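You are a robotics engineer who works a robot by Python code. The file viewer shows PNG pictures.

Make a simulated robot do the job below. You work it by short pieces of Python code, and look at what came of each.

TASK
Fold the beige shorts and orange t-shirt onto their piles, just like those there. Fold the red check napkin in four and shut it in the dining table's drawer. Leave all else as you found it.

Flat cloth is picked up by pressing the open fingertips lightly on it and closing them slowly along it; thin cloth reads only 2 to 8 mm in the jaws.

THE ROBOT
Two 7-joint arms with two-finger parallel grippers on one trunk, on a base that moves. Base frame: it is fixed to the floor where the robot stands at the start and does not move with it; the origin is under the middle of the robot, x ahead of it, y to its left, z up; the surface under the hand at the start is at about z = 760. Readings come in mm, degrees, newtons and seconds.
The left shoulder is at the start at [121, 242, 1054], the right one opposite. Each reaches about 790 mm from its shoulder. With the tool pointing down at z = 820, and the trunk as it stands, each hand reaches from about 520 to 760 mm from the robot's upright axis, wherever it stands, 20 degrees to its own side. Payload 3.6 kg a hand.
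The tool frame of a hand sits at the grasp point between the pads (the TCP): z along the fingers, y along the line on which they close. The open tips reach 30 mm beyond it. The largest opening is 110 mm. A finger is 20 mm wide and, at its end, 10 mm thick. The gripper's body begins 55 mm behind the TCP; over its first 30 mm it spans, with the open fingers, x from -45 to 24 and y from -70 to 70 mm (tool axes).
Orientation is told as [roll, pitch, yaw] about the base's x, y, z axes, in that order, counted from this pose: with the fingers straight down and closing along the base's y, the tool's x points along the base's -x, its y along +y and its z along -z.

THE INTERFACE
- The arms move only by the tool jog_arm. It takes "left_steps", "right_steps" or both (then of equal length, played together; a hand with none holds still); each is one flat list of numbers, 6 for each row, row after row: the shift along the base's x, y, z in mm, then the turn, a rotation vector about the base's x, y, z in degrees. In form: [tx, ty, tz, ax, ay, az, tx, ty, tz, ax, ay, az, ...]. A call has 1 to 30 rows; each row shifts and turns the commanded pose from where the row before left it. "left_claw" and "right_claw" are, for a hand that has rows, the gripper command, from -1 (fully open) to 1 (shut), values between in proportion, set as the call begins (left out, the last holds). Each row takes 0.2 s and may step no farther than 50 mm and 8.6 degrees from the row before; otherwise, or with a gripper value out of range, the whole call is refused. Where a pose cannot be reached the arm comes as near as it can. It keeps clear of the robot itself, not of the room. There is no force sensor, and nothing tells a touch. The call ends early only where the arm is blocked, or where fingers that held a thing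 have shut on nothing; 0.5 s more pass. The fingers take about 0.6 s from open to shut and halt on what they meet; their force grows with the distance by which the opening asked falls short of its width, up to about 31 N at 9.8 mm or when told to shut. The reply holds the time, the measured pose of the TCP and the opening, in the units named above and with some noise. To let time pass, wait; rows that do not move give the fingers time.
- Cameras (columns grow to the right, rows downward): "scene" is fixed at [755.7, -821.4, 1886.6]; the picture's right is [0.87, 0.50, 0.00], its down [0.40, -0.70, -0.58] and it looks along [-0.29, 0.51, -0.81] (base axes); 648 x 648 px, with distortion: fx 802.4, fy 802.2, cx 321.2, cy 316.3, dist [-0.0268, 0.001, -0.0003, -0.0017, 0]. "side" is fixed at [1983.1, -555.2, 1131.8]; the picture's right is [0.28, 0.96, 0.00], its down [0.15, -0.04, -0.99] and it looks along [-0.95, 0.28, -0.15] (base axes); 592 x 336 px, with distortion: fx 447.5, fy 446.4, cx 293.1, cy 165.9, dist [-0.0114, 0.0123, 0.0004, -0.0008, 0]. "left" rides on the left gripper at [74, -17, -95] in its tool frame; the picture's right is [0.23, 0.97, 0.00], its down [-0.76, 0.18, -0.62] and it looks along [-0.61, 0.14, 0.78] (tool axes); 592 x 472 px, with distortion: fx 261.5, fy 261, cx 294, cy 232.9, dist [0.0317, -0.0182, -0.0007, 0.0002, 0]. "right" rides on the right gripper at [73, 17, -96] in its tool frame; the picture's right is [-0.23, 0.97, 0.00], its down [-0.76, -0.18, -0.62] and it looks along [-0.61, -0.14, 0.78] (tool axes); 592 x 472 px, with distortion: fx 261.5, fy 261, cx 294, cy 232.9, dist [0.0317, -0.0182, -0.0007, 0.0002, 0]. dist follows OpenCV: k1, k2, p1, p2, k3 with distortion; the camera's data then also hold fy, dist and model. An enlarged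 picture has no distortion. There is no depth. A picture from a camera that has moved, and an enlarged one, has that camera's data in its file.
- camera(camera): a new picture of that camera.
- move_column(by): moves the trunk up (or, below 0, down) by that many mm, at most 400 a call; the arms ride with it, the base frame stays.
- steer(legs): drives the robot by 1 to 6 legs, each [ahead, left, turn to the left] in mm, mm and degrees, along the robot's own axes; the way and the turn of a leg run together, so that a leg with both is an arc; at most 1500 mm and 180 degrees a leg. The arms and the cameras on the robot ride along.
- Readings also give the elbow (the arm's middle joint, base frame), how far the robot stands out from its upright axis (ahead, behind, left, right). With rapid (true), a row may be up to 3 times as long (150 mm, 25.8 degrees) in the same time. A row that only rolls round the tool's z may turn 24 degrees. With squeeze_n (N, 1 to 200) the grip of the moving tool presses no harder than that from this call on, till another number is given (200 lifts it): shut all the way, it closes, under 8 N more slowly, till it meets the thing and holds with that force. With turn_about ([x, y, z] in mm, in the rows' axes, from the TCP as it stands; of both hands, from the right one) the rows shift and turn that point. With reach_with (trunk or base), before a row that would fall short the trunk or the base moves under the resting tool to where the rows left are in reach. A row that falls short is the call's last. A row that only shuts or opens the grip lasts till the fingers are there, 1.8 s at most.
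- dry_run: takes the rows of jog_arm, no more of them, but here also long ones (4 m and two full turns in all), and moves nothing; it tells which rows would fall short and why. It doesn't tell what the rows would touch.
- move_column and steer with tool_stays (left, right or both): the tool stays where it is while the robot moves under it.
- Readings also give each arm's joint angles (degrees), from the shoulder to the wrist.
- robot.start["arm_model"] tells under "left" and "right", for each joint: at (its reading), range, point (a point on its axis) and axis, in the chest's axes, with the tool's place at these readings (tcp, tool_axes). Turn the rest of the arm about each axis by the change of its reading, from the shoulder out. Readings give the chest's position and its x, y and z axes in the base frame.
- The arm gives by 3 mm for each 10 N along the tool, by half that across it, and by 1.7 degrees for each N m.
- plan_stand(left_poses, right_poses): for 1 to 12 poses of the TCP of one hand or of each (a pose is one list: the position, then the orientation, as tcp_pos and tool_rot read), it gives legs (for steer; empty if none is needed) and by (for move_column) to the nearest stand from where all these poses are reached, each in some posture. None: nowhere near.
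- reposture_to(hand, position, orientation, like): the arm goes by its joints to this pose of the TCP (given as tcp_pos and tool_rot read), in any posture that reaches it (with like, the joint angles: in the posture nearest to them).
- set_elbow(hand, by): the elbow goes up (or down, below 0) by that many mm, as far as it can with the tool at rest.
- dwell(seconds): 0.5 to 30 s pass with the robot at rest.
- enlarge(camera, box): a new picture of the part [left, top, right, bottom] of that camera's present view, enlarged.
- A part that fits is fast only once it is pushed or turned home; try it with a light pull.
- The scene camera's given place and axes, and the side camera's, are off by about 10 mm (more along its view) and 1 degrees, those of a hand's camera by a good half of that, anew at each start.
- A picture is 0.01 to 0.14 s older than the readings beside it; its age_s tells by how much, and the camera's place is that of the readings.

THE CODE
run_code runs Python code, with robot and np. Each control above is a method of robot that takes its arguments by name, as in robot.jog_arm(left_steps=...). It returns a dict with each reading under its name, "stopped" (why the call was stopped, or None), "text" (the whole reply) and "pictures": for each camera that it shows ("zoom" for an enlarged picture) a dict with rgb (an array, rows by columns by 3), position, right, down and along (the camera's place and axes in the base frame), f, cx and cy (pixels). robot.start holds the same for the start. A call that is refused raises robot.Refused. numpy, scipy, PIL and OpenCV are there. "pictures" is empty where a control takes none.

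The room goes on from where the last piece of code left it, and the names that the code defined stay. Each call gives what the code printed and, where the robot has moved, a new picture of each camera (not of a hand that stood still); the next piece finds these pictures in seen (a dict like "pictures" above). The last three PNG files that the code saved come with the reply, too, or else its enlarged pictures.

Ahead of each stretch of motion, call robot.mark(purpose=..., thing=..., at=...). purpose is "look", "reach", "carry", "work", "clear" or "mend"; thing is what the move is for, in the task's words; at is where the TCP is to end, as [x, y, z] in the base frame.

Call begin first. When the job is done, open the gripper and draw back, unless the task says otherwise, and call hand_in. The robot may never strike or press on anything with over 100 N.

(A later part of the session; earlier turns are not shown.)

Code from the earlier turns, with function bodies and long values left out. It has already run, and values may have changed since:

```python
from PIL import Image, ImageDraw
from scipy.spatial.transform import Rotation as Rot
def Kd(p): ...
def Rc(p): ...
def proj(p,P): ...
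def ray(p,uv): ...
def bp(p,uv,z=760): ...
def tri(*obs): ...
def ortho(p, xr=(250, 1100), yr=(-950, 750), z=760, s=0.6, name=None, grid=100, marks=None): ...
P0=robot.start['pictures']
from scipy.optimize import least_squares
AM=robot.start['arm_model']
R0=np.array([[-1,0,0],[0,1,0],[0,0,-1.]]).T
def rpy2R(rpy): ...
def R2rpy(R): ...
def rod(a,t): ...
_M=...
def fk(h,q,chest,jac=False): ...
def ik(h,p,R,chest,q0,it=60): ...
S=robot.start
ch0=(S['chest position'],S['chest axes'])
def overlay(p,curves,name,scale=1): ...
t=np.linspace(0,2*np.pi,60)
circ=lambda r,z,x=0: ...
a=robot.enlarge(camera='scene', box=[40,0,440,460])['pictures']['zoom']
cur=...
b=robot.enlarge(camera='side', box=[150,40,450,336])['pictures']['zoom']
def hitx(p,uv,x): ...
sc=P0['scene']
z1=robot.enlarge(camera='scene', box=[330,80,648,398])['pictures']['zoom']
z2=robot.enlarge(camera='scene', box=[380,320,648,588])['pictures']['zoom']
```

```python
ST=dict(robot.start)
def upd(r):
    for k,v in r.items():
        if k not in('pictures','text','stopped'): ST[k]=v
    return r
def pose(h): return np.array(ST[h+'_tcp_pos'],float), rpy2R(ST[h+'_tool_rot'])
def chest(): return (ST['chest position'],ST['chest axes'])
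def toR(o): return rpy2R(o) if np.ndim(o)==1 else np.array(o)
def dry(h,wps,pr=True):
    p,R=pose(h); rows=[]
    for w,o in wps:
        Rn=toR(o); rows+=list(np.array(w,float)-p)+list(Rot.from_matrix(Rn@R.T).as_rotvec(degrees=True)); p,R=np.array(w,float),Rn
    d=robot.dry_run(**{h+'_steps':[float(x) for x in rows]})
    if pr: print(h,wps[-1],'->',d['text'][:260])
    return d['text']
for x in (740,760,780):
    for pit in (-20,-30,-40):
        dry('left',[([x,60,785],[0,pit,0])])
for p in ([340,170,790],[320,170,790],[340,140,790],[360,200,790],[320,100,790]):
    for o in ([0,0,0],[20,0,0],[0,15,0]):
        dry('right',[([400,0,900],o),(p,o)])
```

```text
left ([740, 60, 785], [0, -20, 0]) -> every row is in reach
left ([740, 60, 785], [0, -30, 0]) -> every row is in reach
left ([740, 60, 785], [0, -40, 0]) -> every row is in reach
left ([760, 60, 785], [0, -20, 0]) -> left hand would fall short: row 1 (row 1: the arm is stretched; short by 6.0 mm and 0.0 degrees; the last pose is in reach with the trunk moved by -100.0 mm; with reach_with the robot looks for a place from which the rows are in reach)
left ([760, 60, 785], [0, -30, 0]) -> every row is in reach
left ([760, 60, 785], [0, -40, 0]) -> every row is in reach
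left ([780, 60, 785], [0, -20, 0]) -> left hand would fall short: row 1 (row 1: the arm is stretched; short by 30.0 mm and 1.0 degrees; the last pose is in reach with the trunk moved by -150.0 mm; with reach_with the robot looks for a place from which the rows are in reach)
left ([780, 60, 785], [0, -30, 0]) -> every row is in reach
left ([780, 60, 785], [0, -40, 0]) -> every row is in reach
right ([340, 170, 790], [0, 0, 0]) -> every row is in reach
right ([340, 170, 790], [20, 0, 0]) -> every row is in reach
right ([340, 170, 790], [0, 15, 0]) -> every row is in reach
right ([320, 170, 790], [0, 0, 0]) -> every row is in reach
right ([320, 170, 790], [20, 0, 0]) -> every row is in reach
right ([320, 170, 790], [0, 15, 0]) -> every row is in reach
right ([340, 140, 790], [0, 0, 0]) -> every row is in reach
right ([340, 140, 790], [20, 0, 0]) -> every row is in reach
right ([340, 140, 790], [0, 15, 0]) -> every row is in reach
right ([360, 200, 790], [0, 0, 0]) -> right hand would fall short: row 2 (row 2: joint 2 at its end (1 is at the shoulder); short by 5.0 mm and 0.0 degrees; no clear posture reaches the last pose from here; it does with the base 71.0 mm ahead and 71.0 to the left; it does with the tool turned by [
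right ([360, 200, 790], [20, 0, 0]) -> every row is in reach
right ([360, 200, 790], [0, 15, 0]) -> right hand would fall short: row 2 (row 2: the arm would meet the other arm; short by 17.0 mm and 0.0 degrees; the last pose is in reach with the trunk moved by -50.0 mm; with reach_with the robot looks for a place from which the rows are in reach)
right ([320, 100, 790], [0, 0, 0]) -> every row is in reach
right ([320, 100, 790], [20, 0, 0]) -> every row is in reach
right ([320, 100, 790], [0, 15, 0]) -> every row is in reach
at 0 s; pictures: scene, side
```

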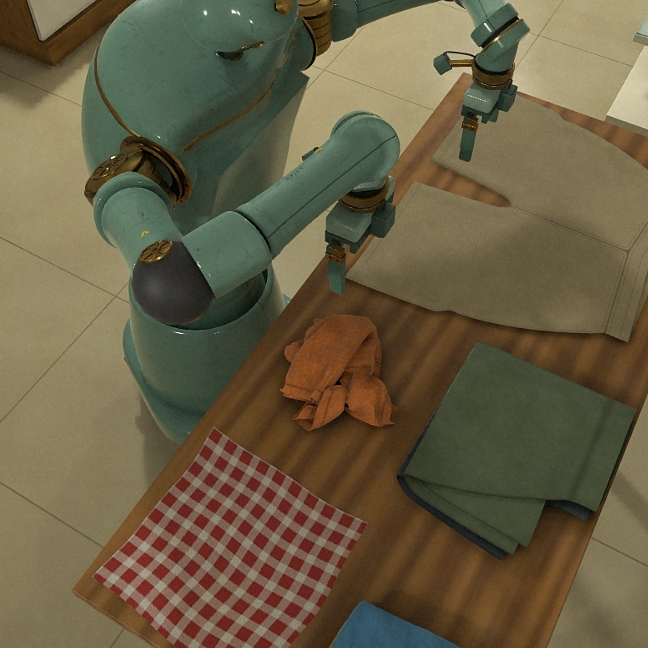

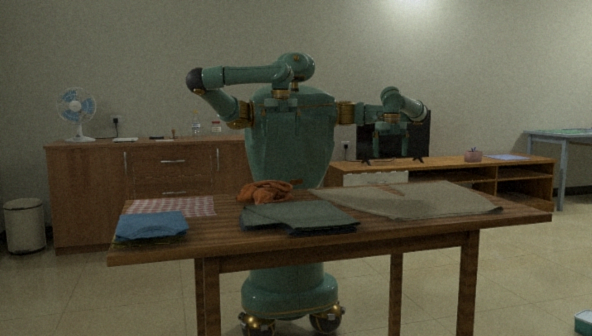

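```python
from scipy.interpolate import PchipInterpolator, CubicSpline
from scipy.spatial.transform import Slerp
CMD={h:pose(h) for h in('left','right')}
def sync():
    for h in('left','right'): CMD[h]=pose(h)
def claw(mm): return float(np.clip(1-2*mm/110,-1,1))
def show(r):
    print('stopped:',r.get('stopped'),'| t',ST['time_s'],'| base',ST['robot x, y, heading'],'| chest',ST['chest position'])
    for h in('left','right'):
        print(' ',h,ST[h+'_tcp_pos'],ST[h+'_tool_rot'],'gap',ST[h+'_finger_gap'],'err',(np.array(ST[h+'_tcp_pos'])-CMD[h][0]).round(1),'q',np.round(ST[h+'_joint angles']).astype(int).tolist())
    ex=[l for l in r['text'].split('\n') if any(w in l for w in('short','block','stop','bump','nothing'))]
    if ex: print('  !!',ex)
def plan(W,v=40,w=7.0,n=None,ease=True,smooth='pchip'):
    # W: {hand:[(pos,ori or None),...]} equal lengths
    K=len(next(iter(W.values()))); P={};Q={}
    for h,wp in W.items():
        ps=[CMD[h][0]];rs=[CMD[h][1]]
        for p,o in wp:
            ps.append(np.array(p,float) if p is not None else ps[-1]); rs.append(toR(o) if o is not None else rs[-1])
        P[h]=np.array(ps);Q[h]=Rot.from_matrix(np.array(rs))
    seg=np.zeros(K)
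    for h in W:
        seg=np.maximum(seg,np.linalg.norm(np.diff(P[h],axis=0),axis=1)/v)
        seg=np.maximum(seg,np.degrees((Q[h][1:]*Q[h][:-1].inv()).magnitude())/w)
    seg=np.maximum(seg,1e-3); T=np.r_[0,np.cumsum(seg)]
    N=n or max(1,int(np.ceil(T[-1]))+(1 if ease and T[-1]>1.5 else 0))
    while True:
        sp=np.ones(N)
        if ease and N>=3: sp[0]=sp[-1]=0.5
        u=np.r_[0,np.cumsum(sp)]/sp.sum()*T[-1]; u[-1]=T[-1]
        out={};ok=True
        for h in W:
            f=(PchipInterpolator if smooth=='pchip' else (lambda a,b:CubicSpline(a,b,bc_type='natural')))(T,P[h]); ps=f(u); rs=Slerp(T,Q[h])(u)
            rows=np.c_[np.diff(ps,axis=0),(rs[1:]*rs[:-1].inv()).as_rotvec(degrees=True)]
            if np.linalg.norm(rows[:,:3],axis=1).max()>49.5 or np.linalg.norm(rows[:,3:],axis=1).max()>8.5: ok=False
            out[h]=(rows,ps,rs)
        if ok: return out
        N+=1
def drygo(left=None,right=None,**k):
    W={h:w for h,w in(('left',left),('right',right)) if w}
    o=plan(W,**k); N=len(next(iter(o.values()))[0]); m=int(np.ceil(N/30)); a={}
    for h in o:
        ps,rs=o[h][1],o[h][2]; idx=list(range(0,N,m))+[N]
        a[h+'_steps']=np.c_[np.diff(ps[idx],axis=0),(rs[idx[1:]]*rs[idx[:-1]].inv()).as_rotvec(degrees=True)].ravel().tolist()
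    t=robot.dry_run(**a)['text']; print('dry',N,'rows:',t[:500]); return 'every row is in reach' in t and 'short' not in t
LAST={}
def go(left=None,right=None,lc=None,rc=None,extra={},quiet=False,**k):
    W={h:w for h,w in(('left',left),('right',right)) if w}
    o=plan(W,**k); N=len(next(iter(o.values()))[0]); i=0
    while i<N:
        j=min(N,i+30); a=dict(extra)
        for h in o: a[h+'_steps']=o[h][0][i:j].ravel().tolist()
        if lc is not None: a['left_claw']=claw(lc)
        if rc is not None: a['right_claw']=claw(rc)
        r=upd(robot.jog_arm(**a)); LAST.update(r['pictures'])
        for h in o: CMD[h]=(o[h][1][j],o[h][2][j].as_matrix())
        i=j
        if r['stopped'] or 'short' in r['text']:
            show(r); print(r['text']); sync(); raise RuntimeError('stopped')
    if not quiet: show(r)
    return r
def steer(legs,**k):
    r=upd(robot.steer(legs=legs,**k)); LAST.update(r['pictures']); sync(); show(r); return r
def steer_to(x,y,hd=0,**k):
    bx,by,bh=ST['robot x, y, heading']; c,s=np.cos(np.radians(bh)),np.sin(np.radians(bh))
    dx,dy=x-bx,y-by
    return steer([[float(c*dx+s*dy),float(-s*dx+c*dy),float(hd-bh)]],**k)
def tipw(tip,o):
    R=toR(o); return (np.array(tip,float)-30*R[:,2],o)
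def tip(h): p,R=pose(h); return p+30*R[:,2]
print(bp(sc,[[57,65]],0), bp(sc,[[607,120]],450))
robot.mark(purpose='reach',thing='beige shorts',at=[795,480,850])
r=steer_to(50,440)
print(r['text'])
L=[tipw([805,482,830],[0,-28,0])]; Rr=[tipw([378,592,840],[0,0,0])]
drygo(L,Rr)
```

```text
[[-1356.901189     874.38408304     0.        ]] [[ 588.63009191 1024.5743387   450.        ]]
stopped: None | t 3.1 | base [47.4, 458.1, 0.3] | chest [151.1, 460.9, 1059.8]
  left [505.9, 743.3, 931.2] [-0.1, -0.2, -0.3] gap 110.0 err [0. 0. 0.] q [104, 63, -73, 122, 142, -129, 105]
  right [482.7, 321.3, 1022.3] [-0.3, 0.1, 0.2] gap 110.0 err [0. 0. 0.] q [138, 39, -95, 117, -99, 113, -140]
time_s: 3.1
left_tcp_pos: [505.9, 743.3, 931.2]
left_tool_rot: [-0.1, -0.2, -0.3]
left_finger_gap: 110.0
left_joint angles: [103.9, 63.0, -73.4, 121.5, 142.5, -128.7, 104.7]
left_elbow: [335.1, 968.1, 1054.9]
right_tcp_pos: [482.7, 321.3, 1022.3]
right_tool_rot: [-0.3, 0.1, 0.2]
right_finger_gap: 110.0
right_joint angles: [137.8, 38.7, -95.2, 116.7, -98.8, 113.0, -139.8]
right_elbow: [395.3, 46.9, 1188.0]
trunk travel left (down, up): [-173.0, 590.0]
robot x, y, heading: [47.4, 458.1, 0.3]
stands out: [510.0, 270.0, 580.0, 480.0]
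chest position: [151.1, 460.9, 1059.8]
chest axes: [[0.9587, 0.0016, -0.2843], [-0.0018, 1.0, -0.0004], [0.2843, 0.0009, 0.9587]]
dry 11 rows: every row is in reach
at 3 s; pictures: scene, right, left, side
```

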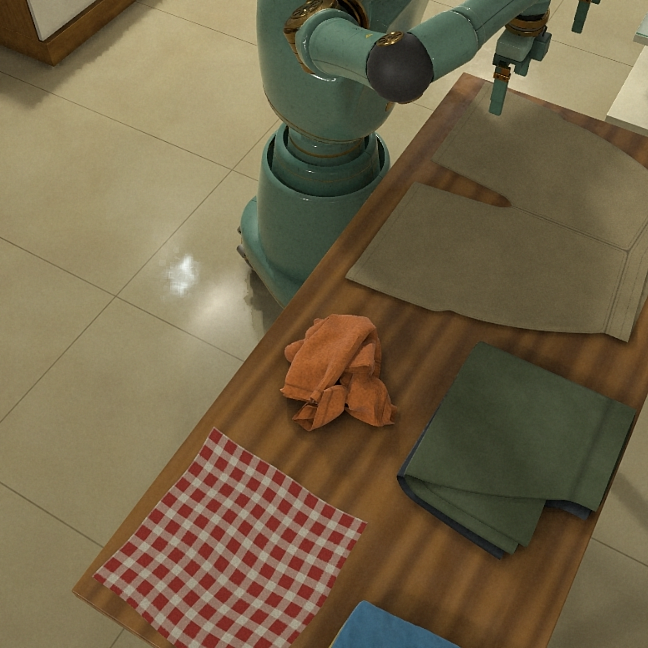

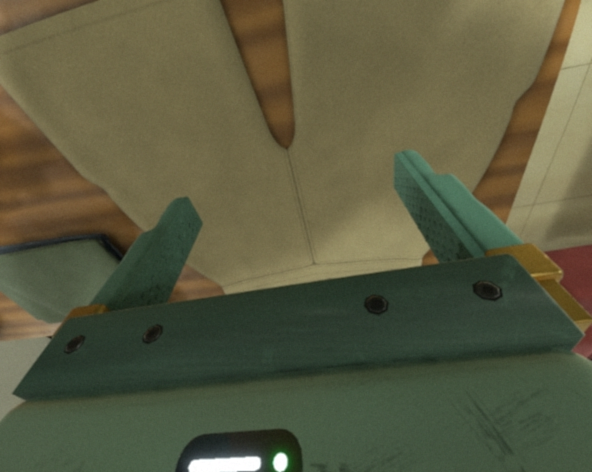

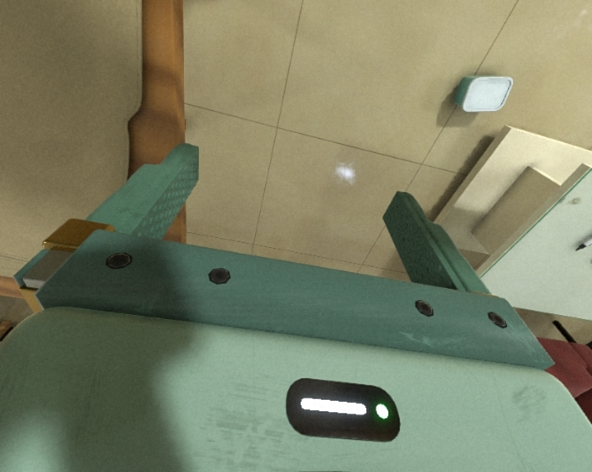

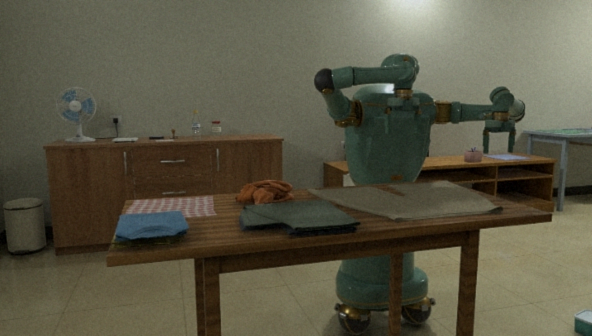

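```python
H1=dict(seen)
r=go([tipw([805,482,810],[0,-28,0])],[tipw([378,592,815],[0,0,0])],lc=44,rc=44)
ortho(r['pictures']['left'],xr=(700,900),yr=(380,620),s=3,name='o1.png',grid=20,marks=[tip('left')])
ortho(r['pictures']['right'],xr=(290,490),yr=(460,700),s=3,name='o2.png',grid=20,marks=[tip('right')])
ortho(H1['right'],xr=(280,900),yr=(-60,660),s=1.4,name='o3.png',grid=50)
```

```text
stopped: None | t 6.4 | base [47.3, 457.8, 0.3] | chest [150.9, 460.3, 1060.2]
  left [791.2, 482.2, 836.6] [-0.1, -27.8, 0.0] gap 44.4 err [0.3 0.2 0.1] q [94, -3, -70, 44, 73, -88, 71]
  right [377.9, 591.8, 845.6] [0.0, 0.0, 0.2] gap 44.5 err [-0.1 -0.2  0.6] q [115, -14, -99, 101, -112, 93, -95]
Traceback (most recent call last):
  File "code11", line 3, in <module>
    ortho(r['pictures']['left'],xr=(700,900),yr=(380,620),s=3,name='o1.png',grid=20,marks=[tip('left')])
          ~~~~~~~~~~~~~^^^^^^^^
KeyError: 'left'
at 6 s; pictures: scene, right, left, side
```

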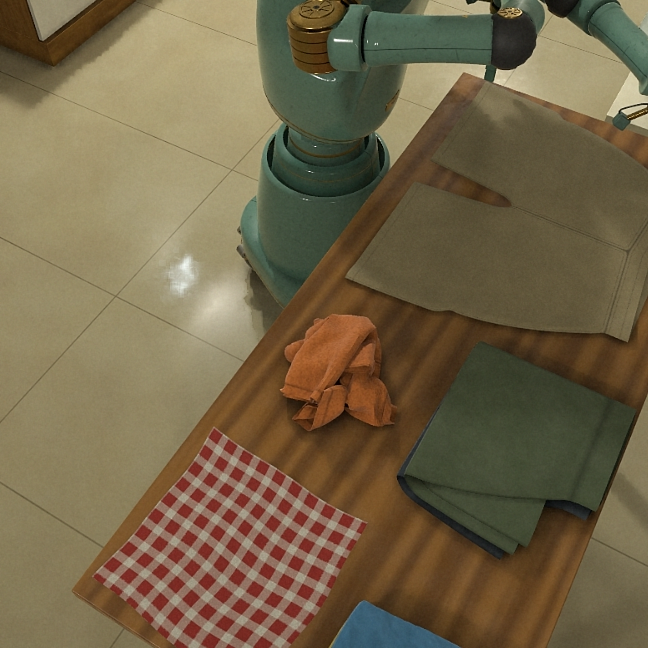

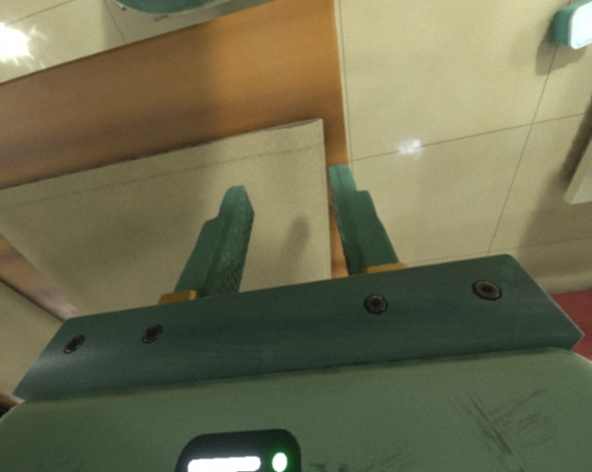

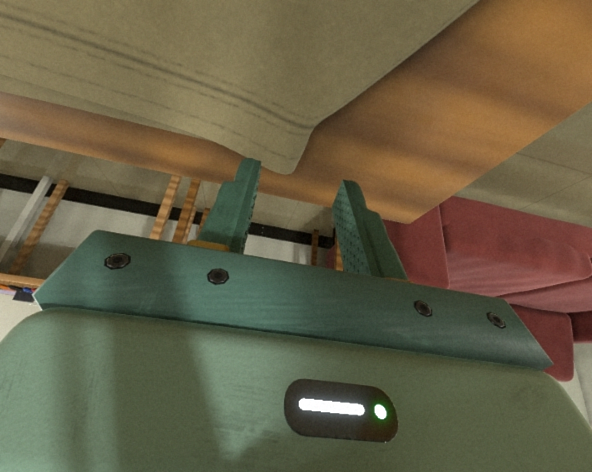

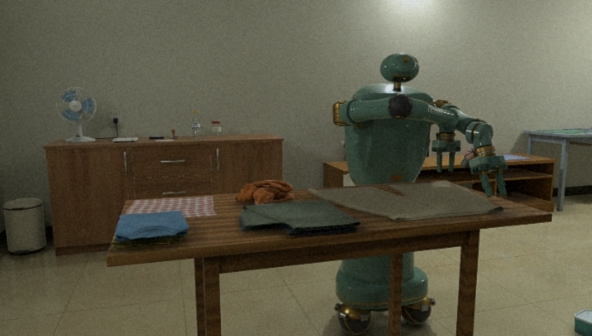

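```python
def cam(c): return robot.camera(camera=c)['pictures'][c]
def zoom(c,box): return robot.enlarge(camera=c,box=box)['pictures']['zoom']
H2=dict(seen)
ortho(seen['left'],xr=(700,900),yr=(380,620),s=3,name='o1.png',grid=20,marks=[tip('left')],z=765)
ortho(seen['right'],xr=(280,490),yr=(460,700),s=3,name='o2.png',grid=20,marks=[tip('right')],z=762)
ortho(H1['right'],xr=(280,900),yr=(-60,660),s=1.4,name='o3.png',grid=50)
# table height by triangulating crotch tip
print(tri((P0['left'],(292,194)),(H1['right'],(287,149)),(sc,(510,206))))
print(tri((P0['left'],(292,194)),(H1['right'],(287,149))))
```

```text
(array([539.63055582, 295.93982237, 754.84112172]), [0.5578816325478066, 2.027249341917535, 1.7055864021680023])
(array([542.81482986, 296.29749864, 749.80856879]), [0.9167561573933171, 0.9167561573934067])
at 6 s; pictures: o1.png, o2.png, o3.png
```

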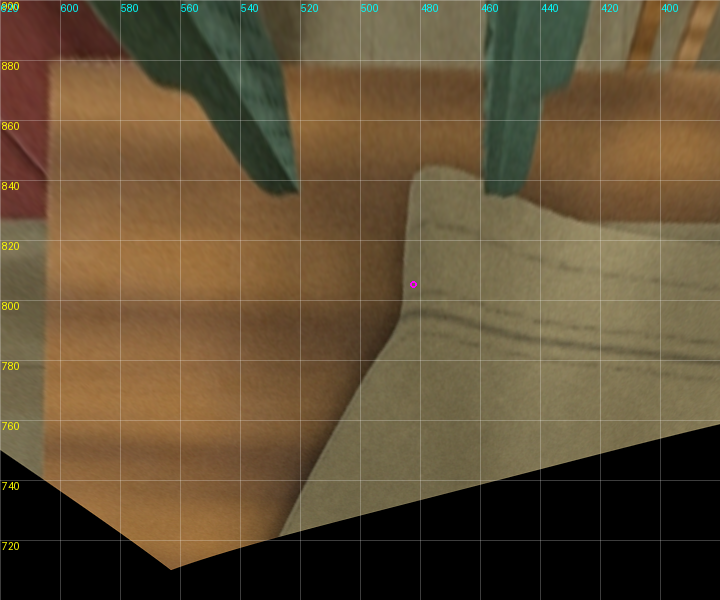

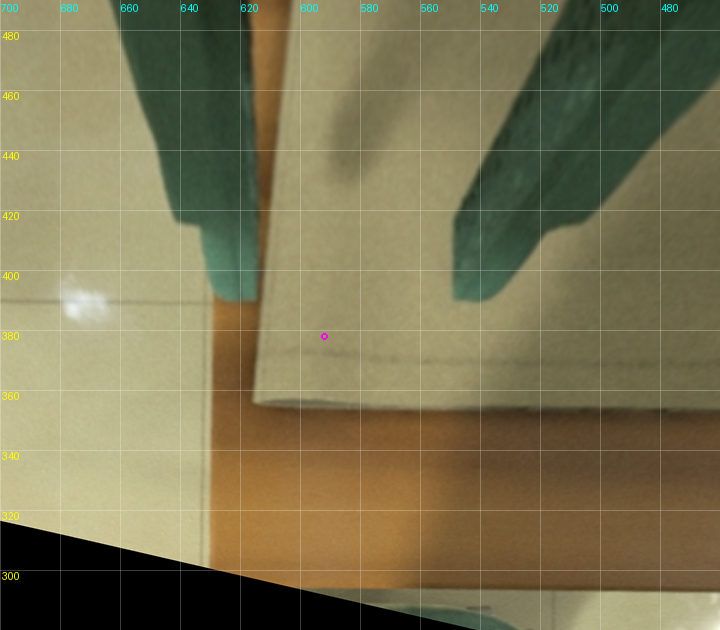

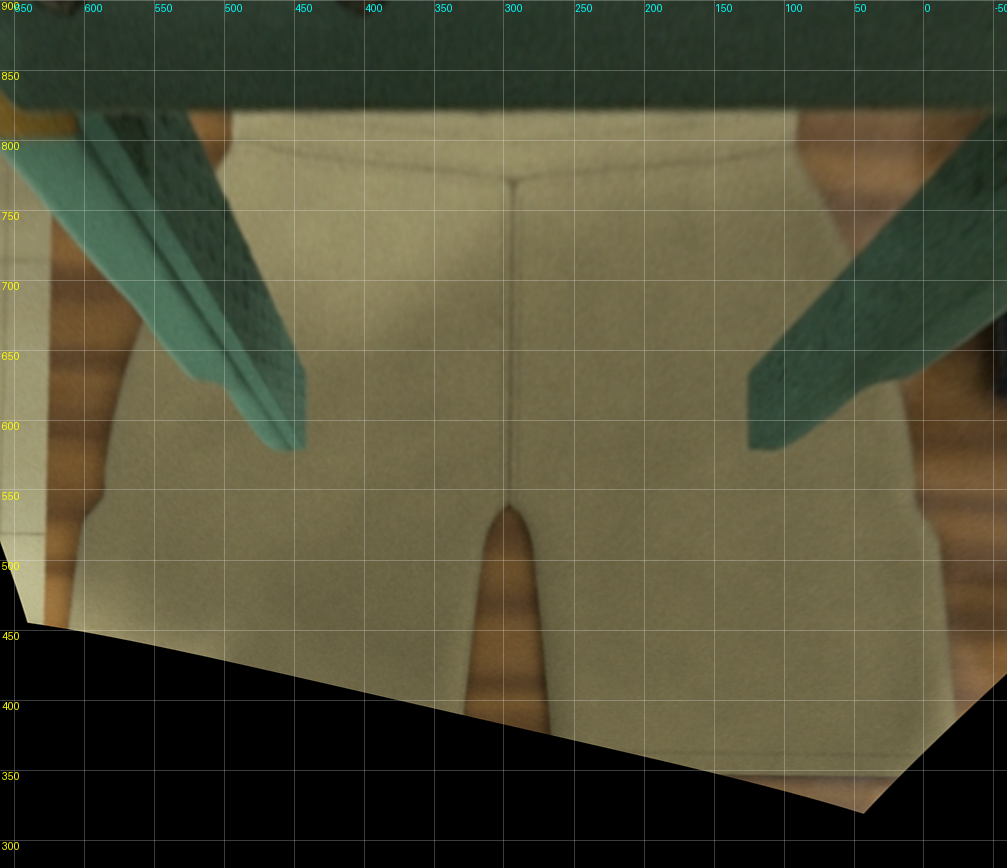

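```python
def toolpts(h,pts,st=None):
    st=st or ST; p=np.array(st[h+'_tcp_pos']); R=rpy2R(st[h+'_tool_rot']); return p+np.array(pts,float)@R.T
def fingercurves(h,st=None):
    st=st or ST; g=st[h+'_finger_gap']/2; c=[]
    for s in(1,-1):
        c.append((toolpts(h,[[10,s*g,-20],[10,s*g,30],[-10,s*g,30],[-10,s*g,-20]],st),'red'))
        c.append((toolpts(h,[[10,s*g,30],[10,s*(g+10),30],[10,s*(g+10),0]],st),'yellow'))
    return c
zl=zoom('left',[200,120,400,280]); zr=zoom('right',[190,130,390,290])
overlay(zl,fingercurves('left'),'o1.png',1.6); overlay(zr,fingercurves('right'),'o2.png',1.6)
overlay(P0['left'],fingercurves('left',S),'t1.png',3); overlay(P0['right'],fingercurves('right',S),'t2.png',3)
A=Image.open('t1.png').crop((400,380,1450,780));B=Image.open('t2.png').crop((400,380,1450,780))
I=Image.new('RGB',(1050,800));I.paste(A,(0,0));I.paste(B,(0,400));I.save('o3.png')
```

```text
at 6 s; pictures: t1.png, t2.png, o3.png
```

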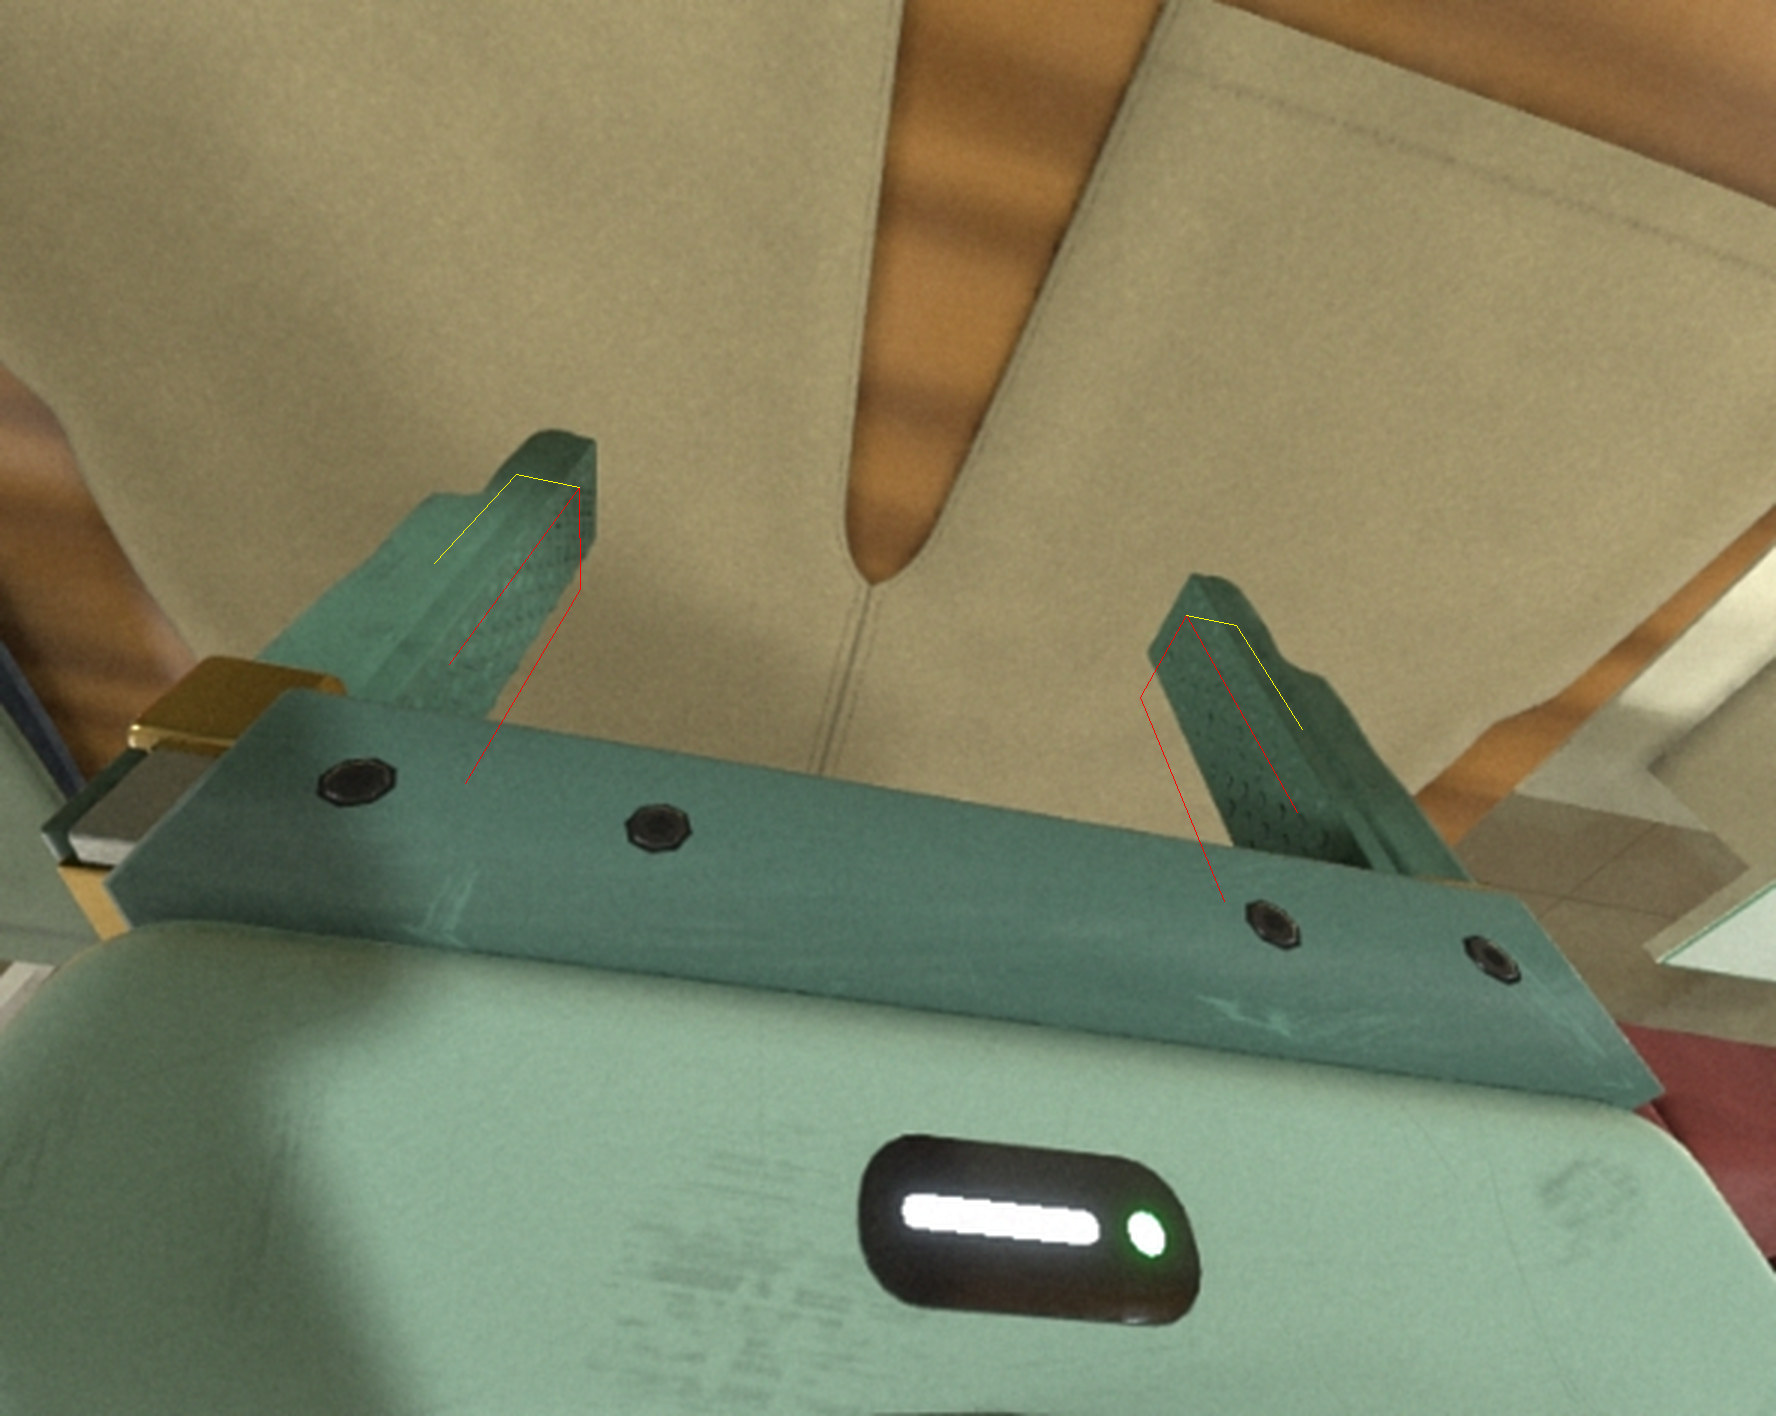

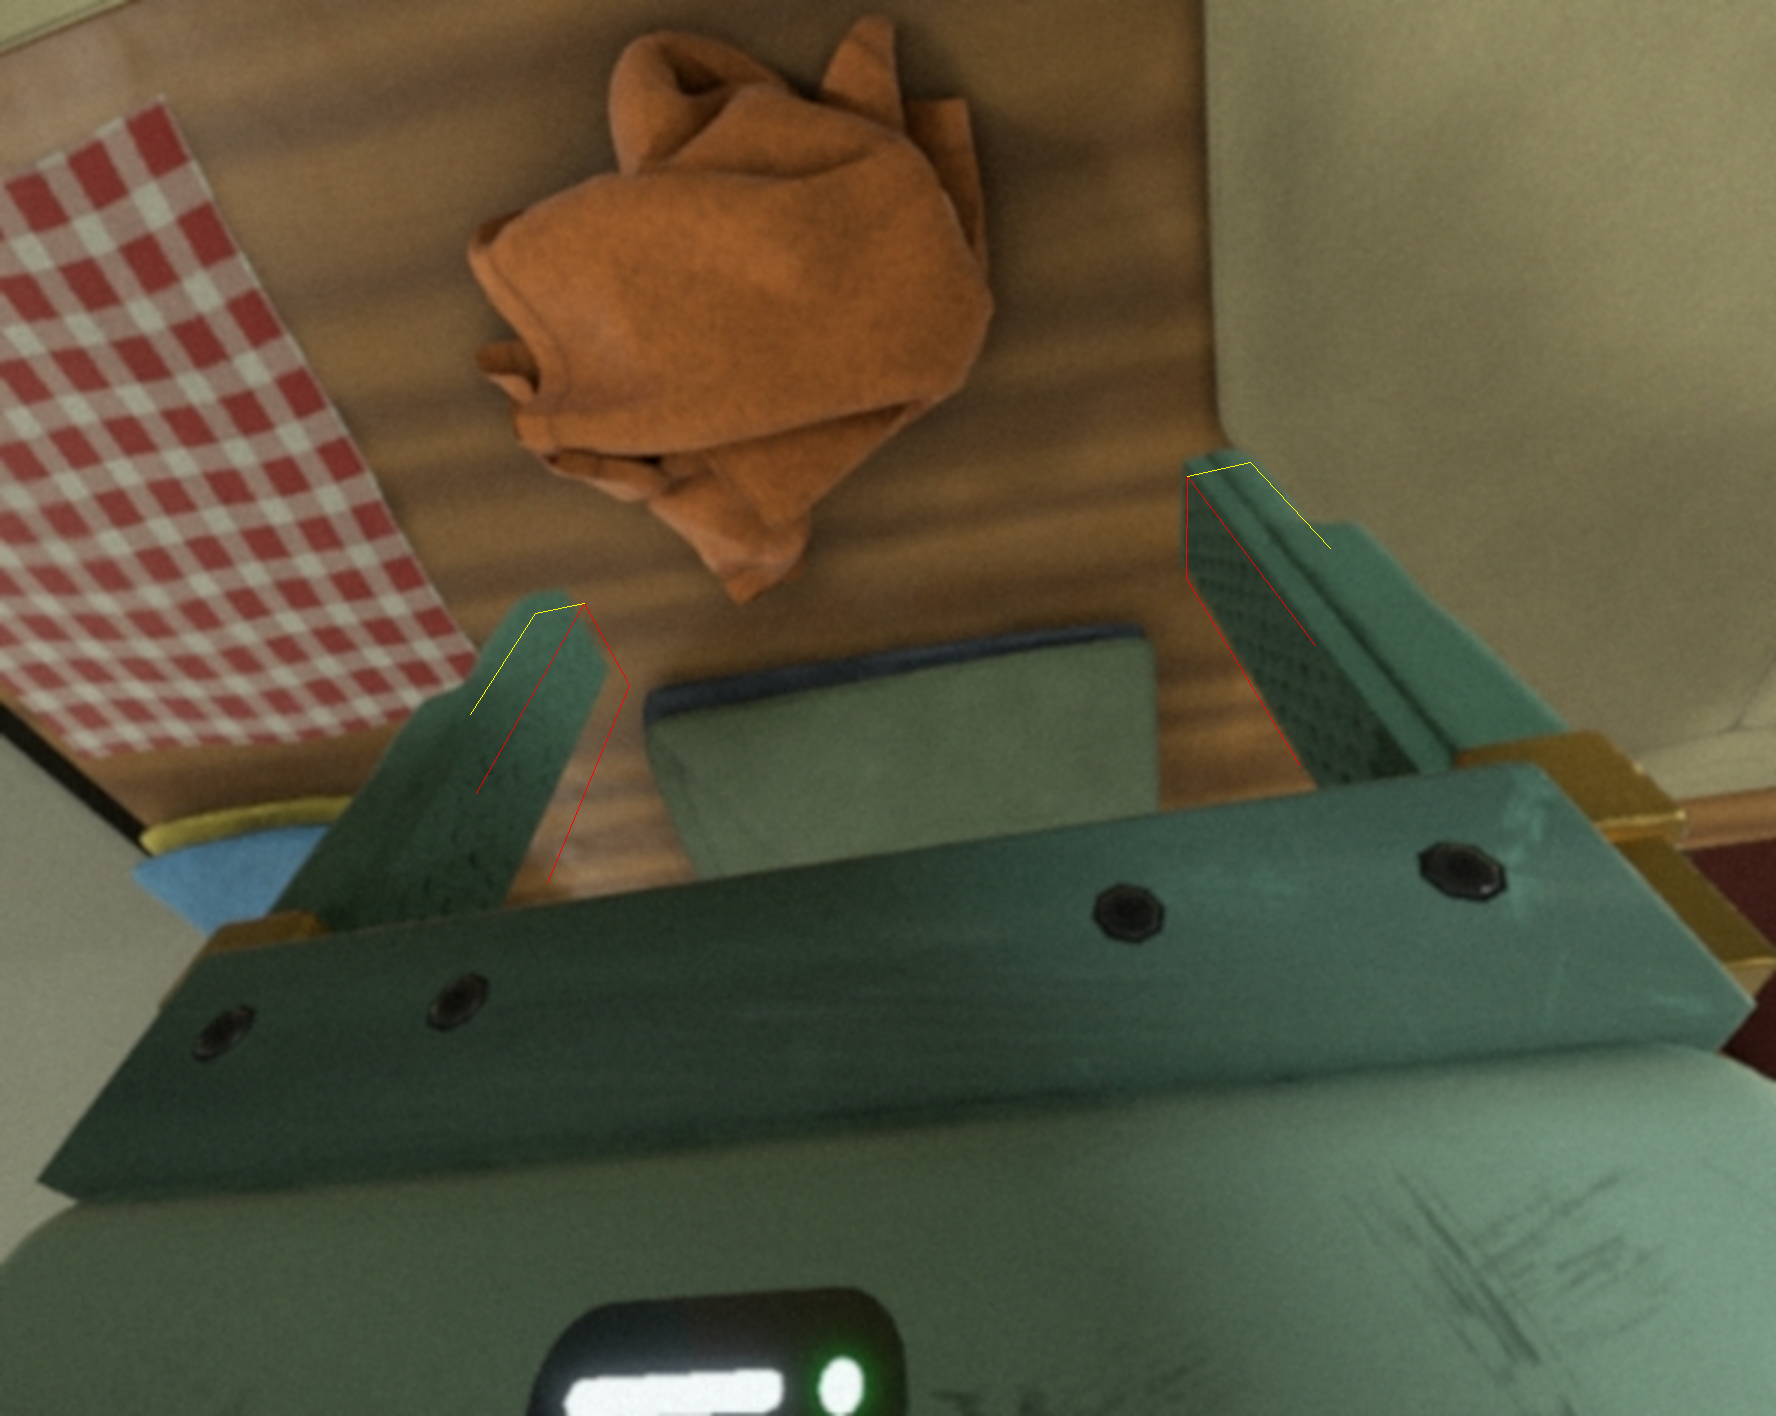

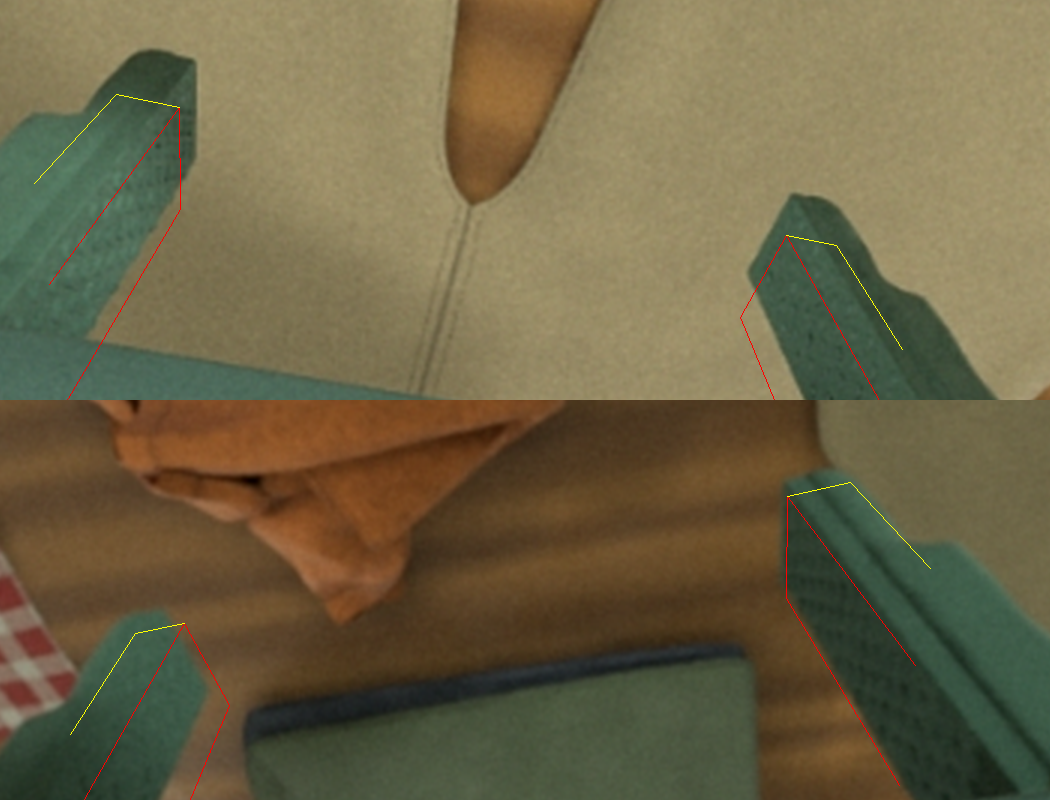

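```python
COR={c:np.zeros(6) for c in('left','right','scene','side')}
def fix(p,c,cor=None,dp=None):
    x=COR[c] if cor is None else cor
    q=dict(p); R=Rc(p); R=Rot.from_matrix(R).as_matrix()
    q['position']=np.array(p['position'])+x[:3]@R+(0 if dp is None else dp)
    R2=Rot.from_rotvec(x[3:],degrees=True).as_matrix()@R
    q['right'],q['down'],q['along']=R2
    return q
s3=lambda u,v:(u/3-.5,v/3-.5)
FO=[('left',P0['left'],toolpts('left',[[10,-55,30],[-10,-55,30],[10,55,30],[-10,55,30]],S),[s3(596,440),s3(596,540),s3(1192,574),s3(1149,653)]),
    ('right',P0['right'],toolpts('right',[[10,55,30],[-10,55,30],[10,-55,30],[-10,-55,30]],S),[s3(1186,461),s3(1183,560),s3(566,593),s3(608,668)])]
sc1=H1['scene']; sd1=H1['side']
views={'L0':('left',P0['left']),'R0':('right',P0['right']),'R1':('right',H1['right']),'L2':('left',H2['left']),'R2':('right',H2['right']),'sc':('scene',sc1),'sd':('side',sd1),'L1':('left',H1['left'])}
obs={'crotch':{'L0':s3(872,585),'R1':(287,149),'sc':(510.5,206.5)},
     'yoke':{'R1':(314,263),'sc':(627,251)},
     'hemL':{'R2':(322,119),'sc':(486,81)},
     'nap':{'R0':s3(163,96),'sc':(214.5,427.5)},
     'tFL':{'L2':(411,222),'sd':(552,202)},
     'tNL':{'sc':(465,72)},
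     'tNR':{'sc':(72,590),'sd':(126,199)},
     'hemR':{'sc':(345,277),'sd':(308,189)}}
del obs['tNL']
names=list(obs); vk=[k for k in views if k[0] in 'LR']
X0=np.array([tri(*[(views[v][1],uv) for v,uv in obs[n].items()])[0] for n in names])
def res(x):
    cor={c:x[6*i:6*i+6] for i,c in enumerate(COR)}; dp={k:x[24+3*i:27+3*i] for i,k in enumerate(vk)}; o=24+3*len(vk); zt=x[o]; X=x[o+1:].reshape(-1,3); r=[]
    for c in cor: r+=list(cor[c][:3]/(4 if c in('left','right') else 8))+list(cor[c][3:]/(0.4 if c in('left','right') else 0.7))
    for k in dp: r+=list(dp[k]/2.5)
    for c,p,Pt,uv in FO: r+=list((proj(fix(p,c,cor[c]),Pt)-uv).ravel()/1.0)
    for n,Xi in zip(names,X):
        for v,uv in obs[n].items():
            c,p=views[v]; r+=list((proj(fix(p,c,cor[c],dp.get(v)),Xi)[0]-uv)/1.2)
        r.append((Xi[2]-zt-(0 if n[0]=='t' else 3))/2)
    r.append((zt-760)/5)
    return np.array(r)
x0=np.r_[np.zeros(24+3*len(vk)),760,X0.ravel()]
sol=least_squares(res,x0); x=sol.x
for i,c in enumerate(COR): COR[c]=x[6*i:6*i+6]; print(c,COR[c].round(2))
o=24+3*len(vk); print('table z',x[o],'cost',sol.cost, x[24:o].round(1)); print(dict(zip(names,x[o+1:].reshape(-1,3).round(0).tolist())))
ortho(fix(H2['left'],'left'),xr=(700,900),yr=(380,620),s=3,name='o1.png',grid=20,marks=[tip('left')],z=x[o]+8)
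ortho(fix(H2['right'],'right'),xr=(280,490),yr=(460,700),s=3,name='o2.png',grid=20,marks=[tip('right')],z=x[o]+4)
ortho(fix(sc1,'scene'),name='o3.png',xr=(250,950),yr=(-750,700),s=0.85,z=x[o]+2)
```

```text
left [-2.1   8.26 -2.18  0.18 -0.04  0.17]
right [2.32 1.22 3.84 0.36 0.03 0.23]
scene [ 2.46 -4.48  4.14  0.02 -0.16 -0.27]
side [ 0.26  6.24  0.35  0.41 -0.26 -1.54]
table z 759.1843055314322 cost 18.663693766945954 [-0.6  0.9 -0.3  0.2 -1.   0.7  0.8 -1.7  0.7 -0.4  0.3 -0.3  0.1  0.9
  0.  -0.  -0.   0. ]
{'crotch': [546.0, 295.0, 762.0], 'yoke': [775.0, 294.0, 762.0], 'hemL': [360.0, 617.0, 763.0], 'nap': [316.0, -380.0, 761.0], 'tFL': [898.0, 618.0, 761.0], 'tNR': [285.0, -690.0, 760.0], 'hemR': [352.0, -15.0, 761.0]}
at 6 s; pictures: o1.png, o2.png, o3.png
```

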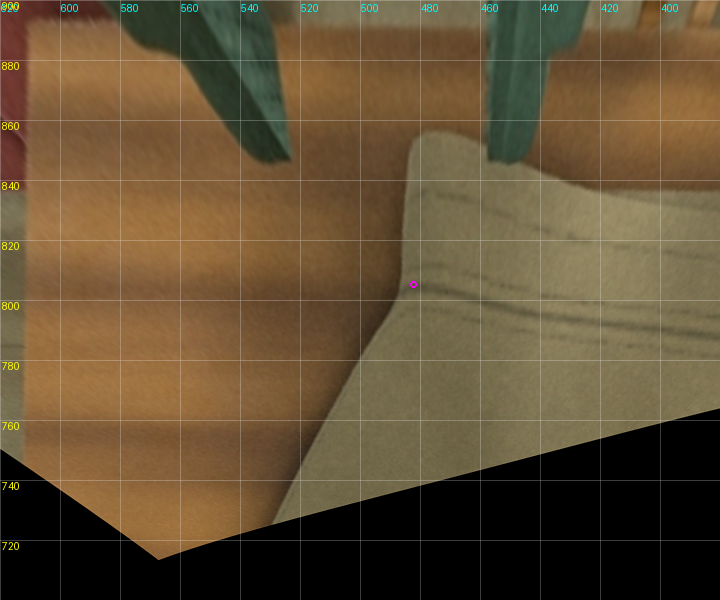

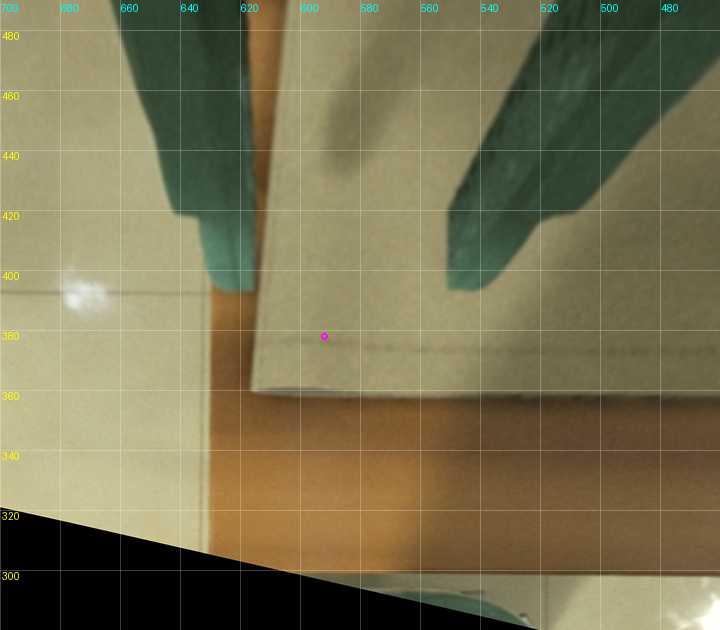

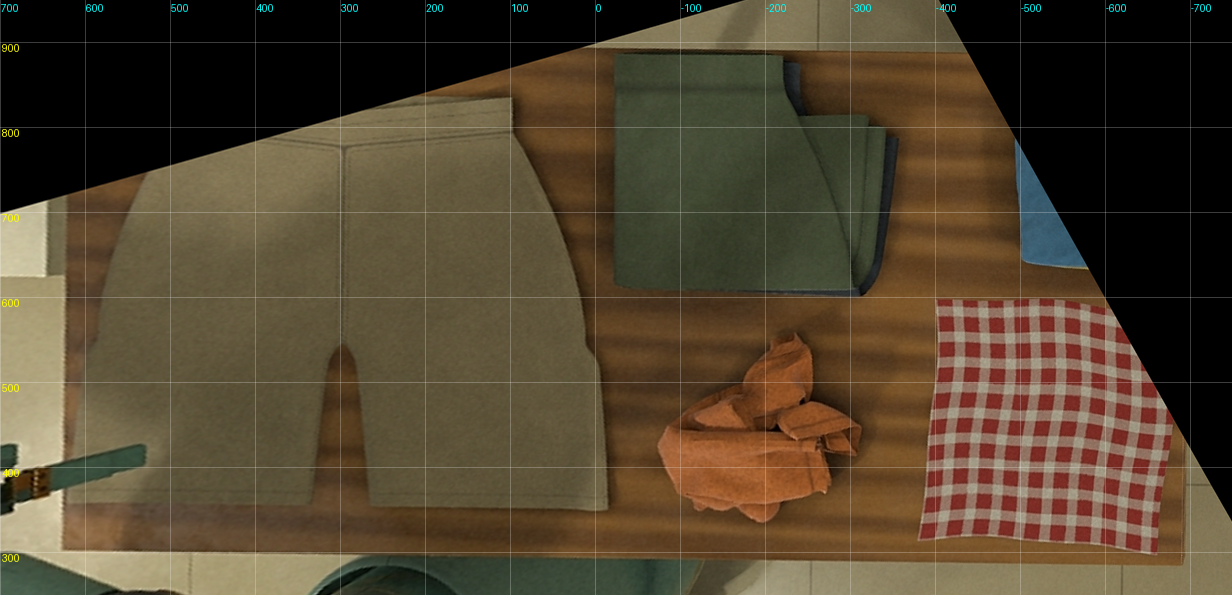

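```python
def F(c): return fix(seen[c],c)
def camf(c): return fix(cam(c),c)
def zoomf(c,box): return fix(zoom(c,box),c)
robot.mark(purpose='reach',thing='beige shorts',at=[799,476,790])
r=go([tipw([813,476,785],[0,-28,0]),tipw([813,476,765],[0,-28,0])],[tipw([380,598,785],[0,0,0]),tipw([380,598,760],[0,0,0])],v=18)
print(tip('left'),tip('right'))
```

```text
stopped: stopped in row 2 (left hand): the arm was blocked (arm near the other arm); the commanded pose is now the measured one | t 7.1 | base [47.3, 457.8, 0.3] | chest [150.8, 460.3, 1060.2]
  left [791.1, 482.3, 836.6] [-0.1, -27.8, 0.0] gap 44.4 err [-7.8  6.3 45.1] q [93, -3, -70, 44, 73, -88, 71]
  right [377.8, 591.9, 845.6] [0.0, 0.0, 0.2] gap 44.5 err [-2.2 -6.1 55.6] q [115, -14, -99, 101, -112, 93, -95]
  !! ['stopped in row 2 (left hand): the arm was blocked (arm near the other arm); the commanded pose is now the measured one']
time_s: 7.1
left_tcp_pos: [791.1, 482.3, 836.6]
left_tool_rot: [-0.1, -27.8, 0.0]
left_finger_gap: 44.4
left_joint angles: [93.4, -2.7, -69.8, 44.0, 72.6, -88.4, 71.1]
left_elbow: [473.8, 660.0, 995.0]
right_tcp_pos: [377.8, 591.9, 845.6]
right_tool_rot: [0.0, 0.0, 0.2]
right_finger_gap: 44.5
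right_joint angles: [114.7, -13.8, -98.7, 100.8, -112.0, 93.4, -94.6]
right_elbow: [462.9, 320.9, 1093.1]
left joints allow a turn about the tool's z of: [240.0, -50.0]
right joints allow a turn about the tool's z of: [40.0, -80.0]
trunk travel left (down, up): [-173.0, 590.0]
robot x, y, heading: [47.3, 457.8, 0.3]
stands out: [770.0, 270.0, 300.0, 310.0]
chest position: [150.8, 460.3, 1060.2]
chest axes: [[0.9589, 0.0016, -0.2839], [-0.0017, 1.0, -0.0001], [0.2839, 0.0006, 0.9589]]
stopped in row 2 (left hand): the arm was blocked (arm near the other arm); the commanded pose is now the measured one
Traceback (most recent call last):
  File "code15", line 5, in <module>
    r=go([tipw([813,476,785],[0,-28,0]),tipw([813,476,765],[0,-28,0])],[tipw([380,598,785],[0,0,0]),tipw([380,598,760],[0,0,0])],v=18)
  File "code10", line 59, in go
    show(r); print(r['text']); sync(); raise RuntimeError('stopped')
                                       ^^^^^^^^^^^^^^^^^^^^^^^^^^^^^
RuntimeError: stopped
at 7 s; pictures: scene, side
```

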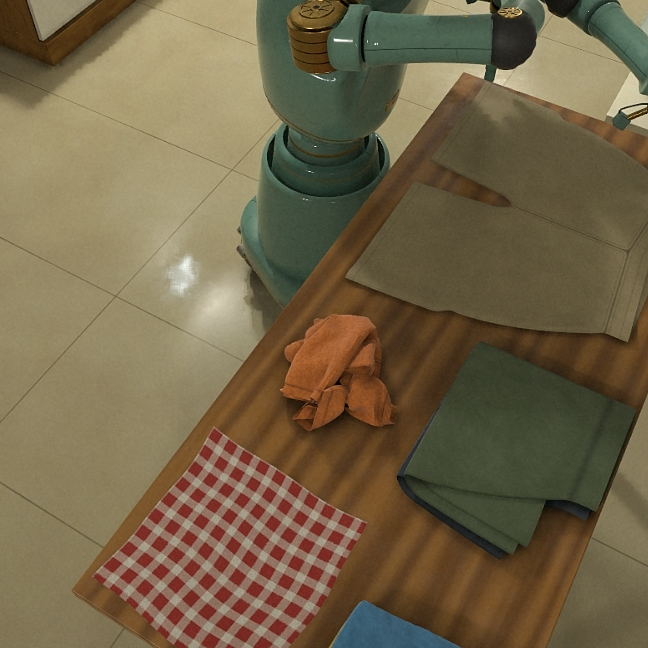

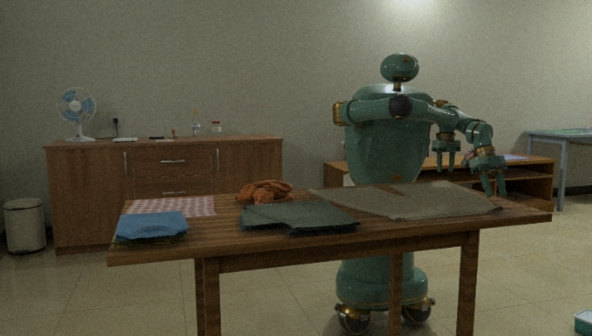

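```python
Lw=[tipw([813,476,785],[0,-28,0]),tipw([813,476,765],[0,-28,0])]; Rw=[tipw([380,598,785],[0,0,0]),tipw([380,598,760],[0,0,0])]
drygo(Lw,Rw,v=18); drygo(Lw,None,v=18); drygo(None,Rw,v=18)
drygo(None,[tipw([380,598,785],[0,10,0]),tipw([380,598,760],[0,10,0])],v=18)
def segd(a,b,c,d):
    t=np.linspace(0,1,25)[:,None]; A=a+(b-a)*t; B=c+(d-c)*t
    return np.linalg.norm(A[:,None]-B[None],axis=2).min()
def armpts(h,q=None,ch=None):
    p,R,pts=fk(h,ST[h+'_joint angles'] if q is None else q,ch or chest()); return [pts[1],pts[3],pts[5],p]
A=armpts('left');B=armpts('right')
print(np.round(A),np.round(B)); print([[round(segd(A[i],A[i+1],B[j],B[j+1])) for j in range(3)] for i in range(3)])
```

```text
dry 5 rows: every row is in reach
dry 4 rows: left hand would fall short: row 1, 2, 4 (row 1: the arm would meet the other arm; short by 6.0 mm and 0.0 degrees; the last pose is in reach with the trunk moved by -100.0 mm; with reach_with the robot looks for a place from which the rows are in reach)
dry 5 rows: right hand would fall short: row 1, 2, 3, 4, 5 (row 1: the arm would meet the other arm; short by 4.0 mm and 0.0 degrees; the last pose is in reach with the trunk moved by -50.0 mm; with reach_with the robot looks for a place from which the rows are in reach)
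dry 5 rows: right hand would fall short: row 1, 2, 3, 4, 5 (row 1: the arm would meet the other arm; short by 5.0 mm and 1.0 degrees; the last pose is in reach with the trunk moved by 50.0 mm; with reach_with the robot looks for a place from which the rows are in reach)
[[ 169.  702. 1055.]
 [ 474.  660.  995.]
 [ 701.  482. 1005.]
 [ 790.  482.  837.]] [[ 170.  219. 1055.]
 [ 463.  321. 1093.]
 [ 377.  592. 1037.]
 [ 378.  592.  847.]]
[[353, 84, 81], [288, 125, 118], [301, 284, 342]]
at 7 s; pictures: scene, side
```

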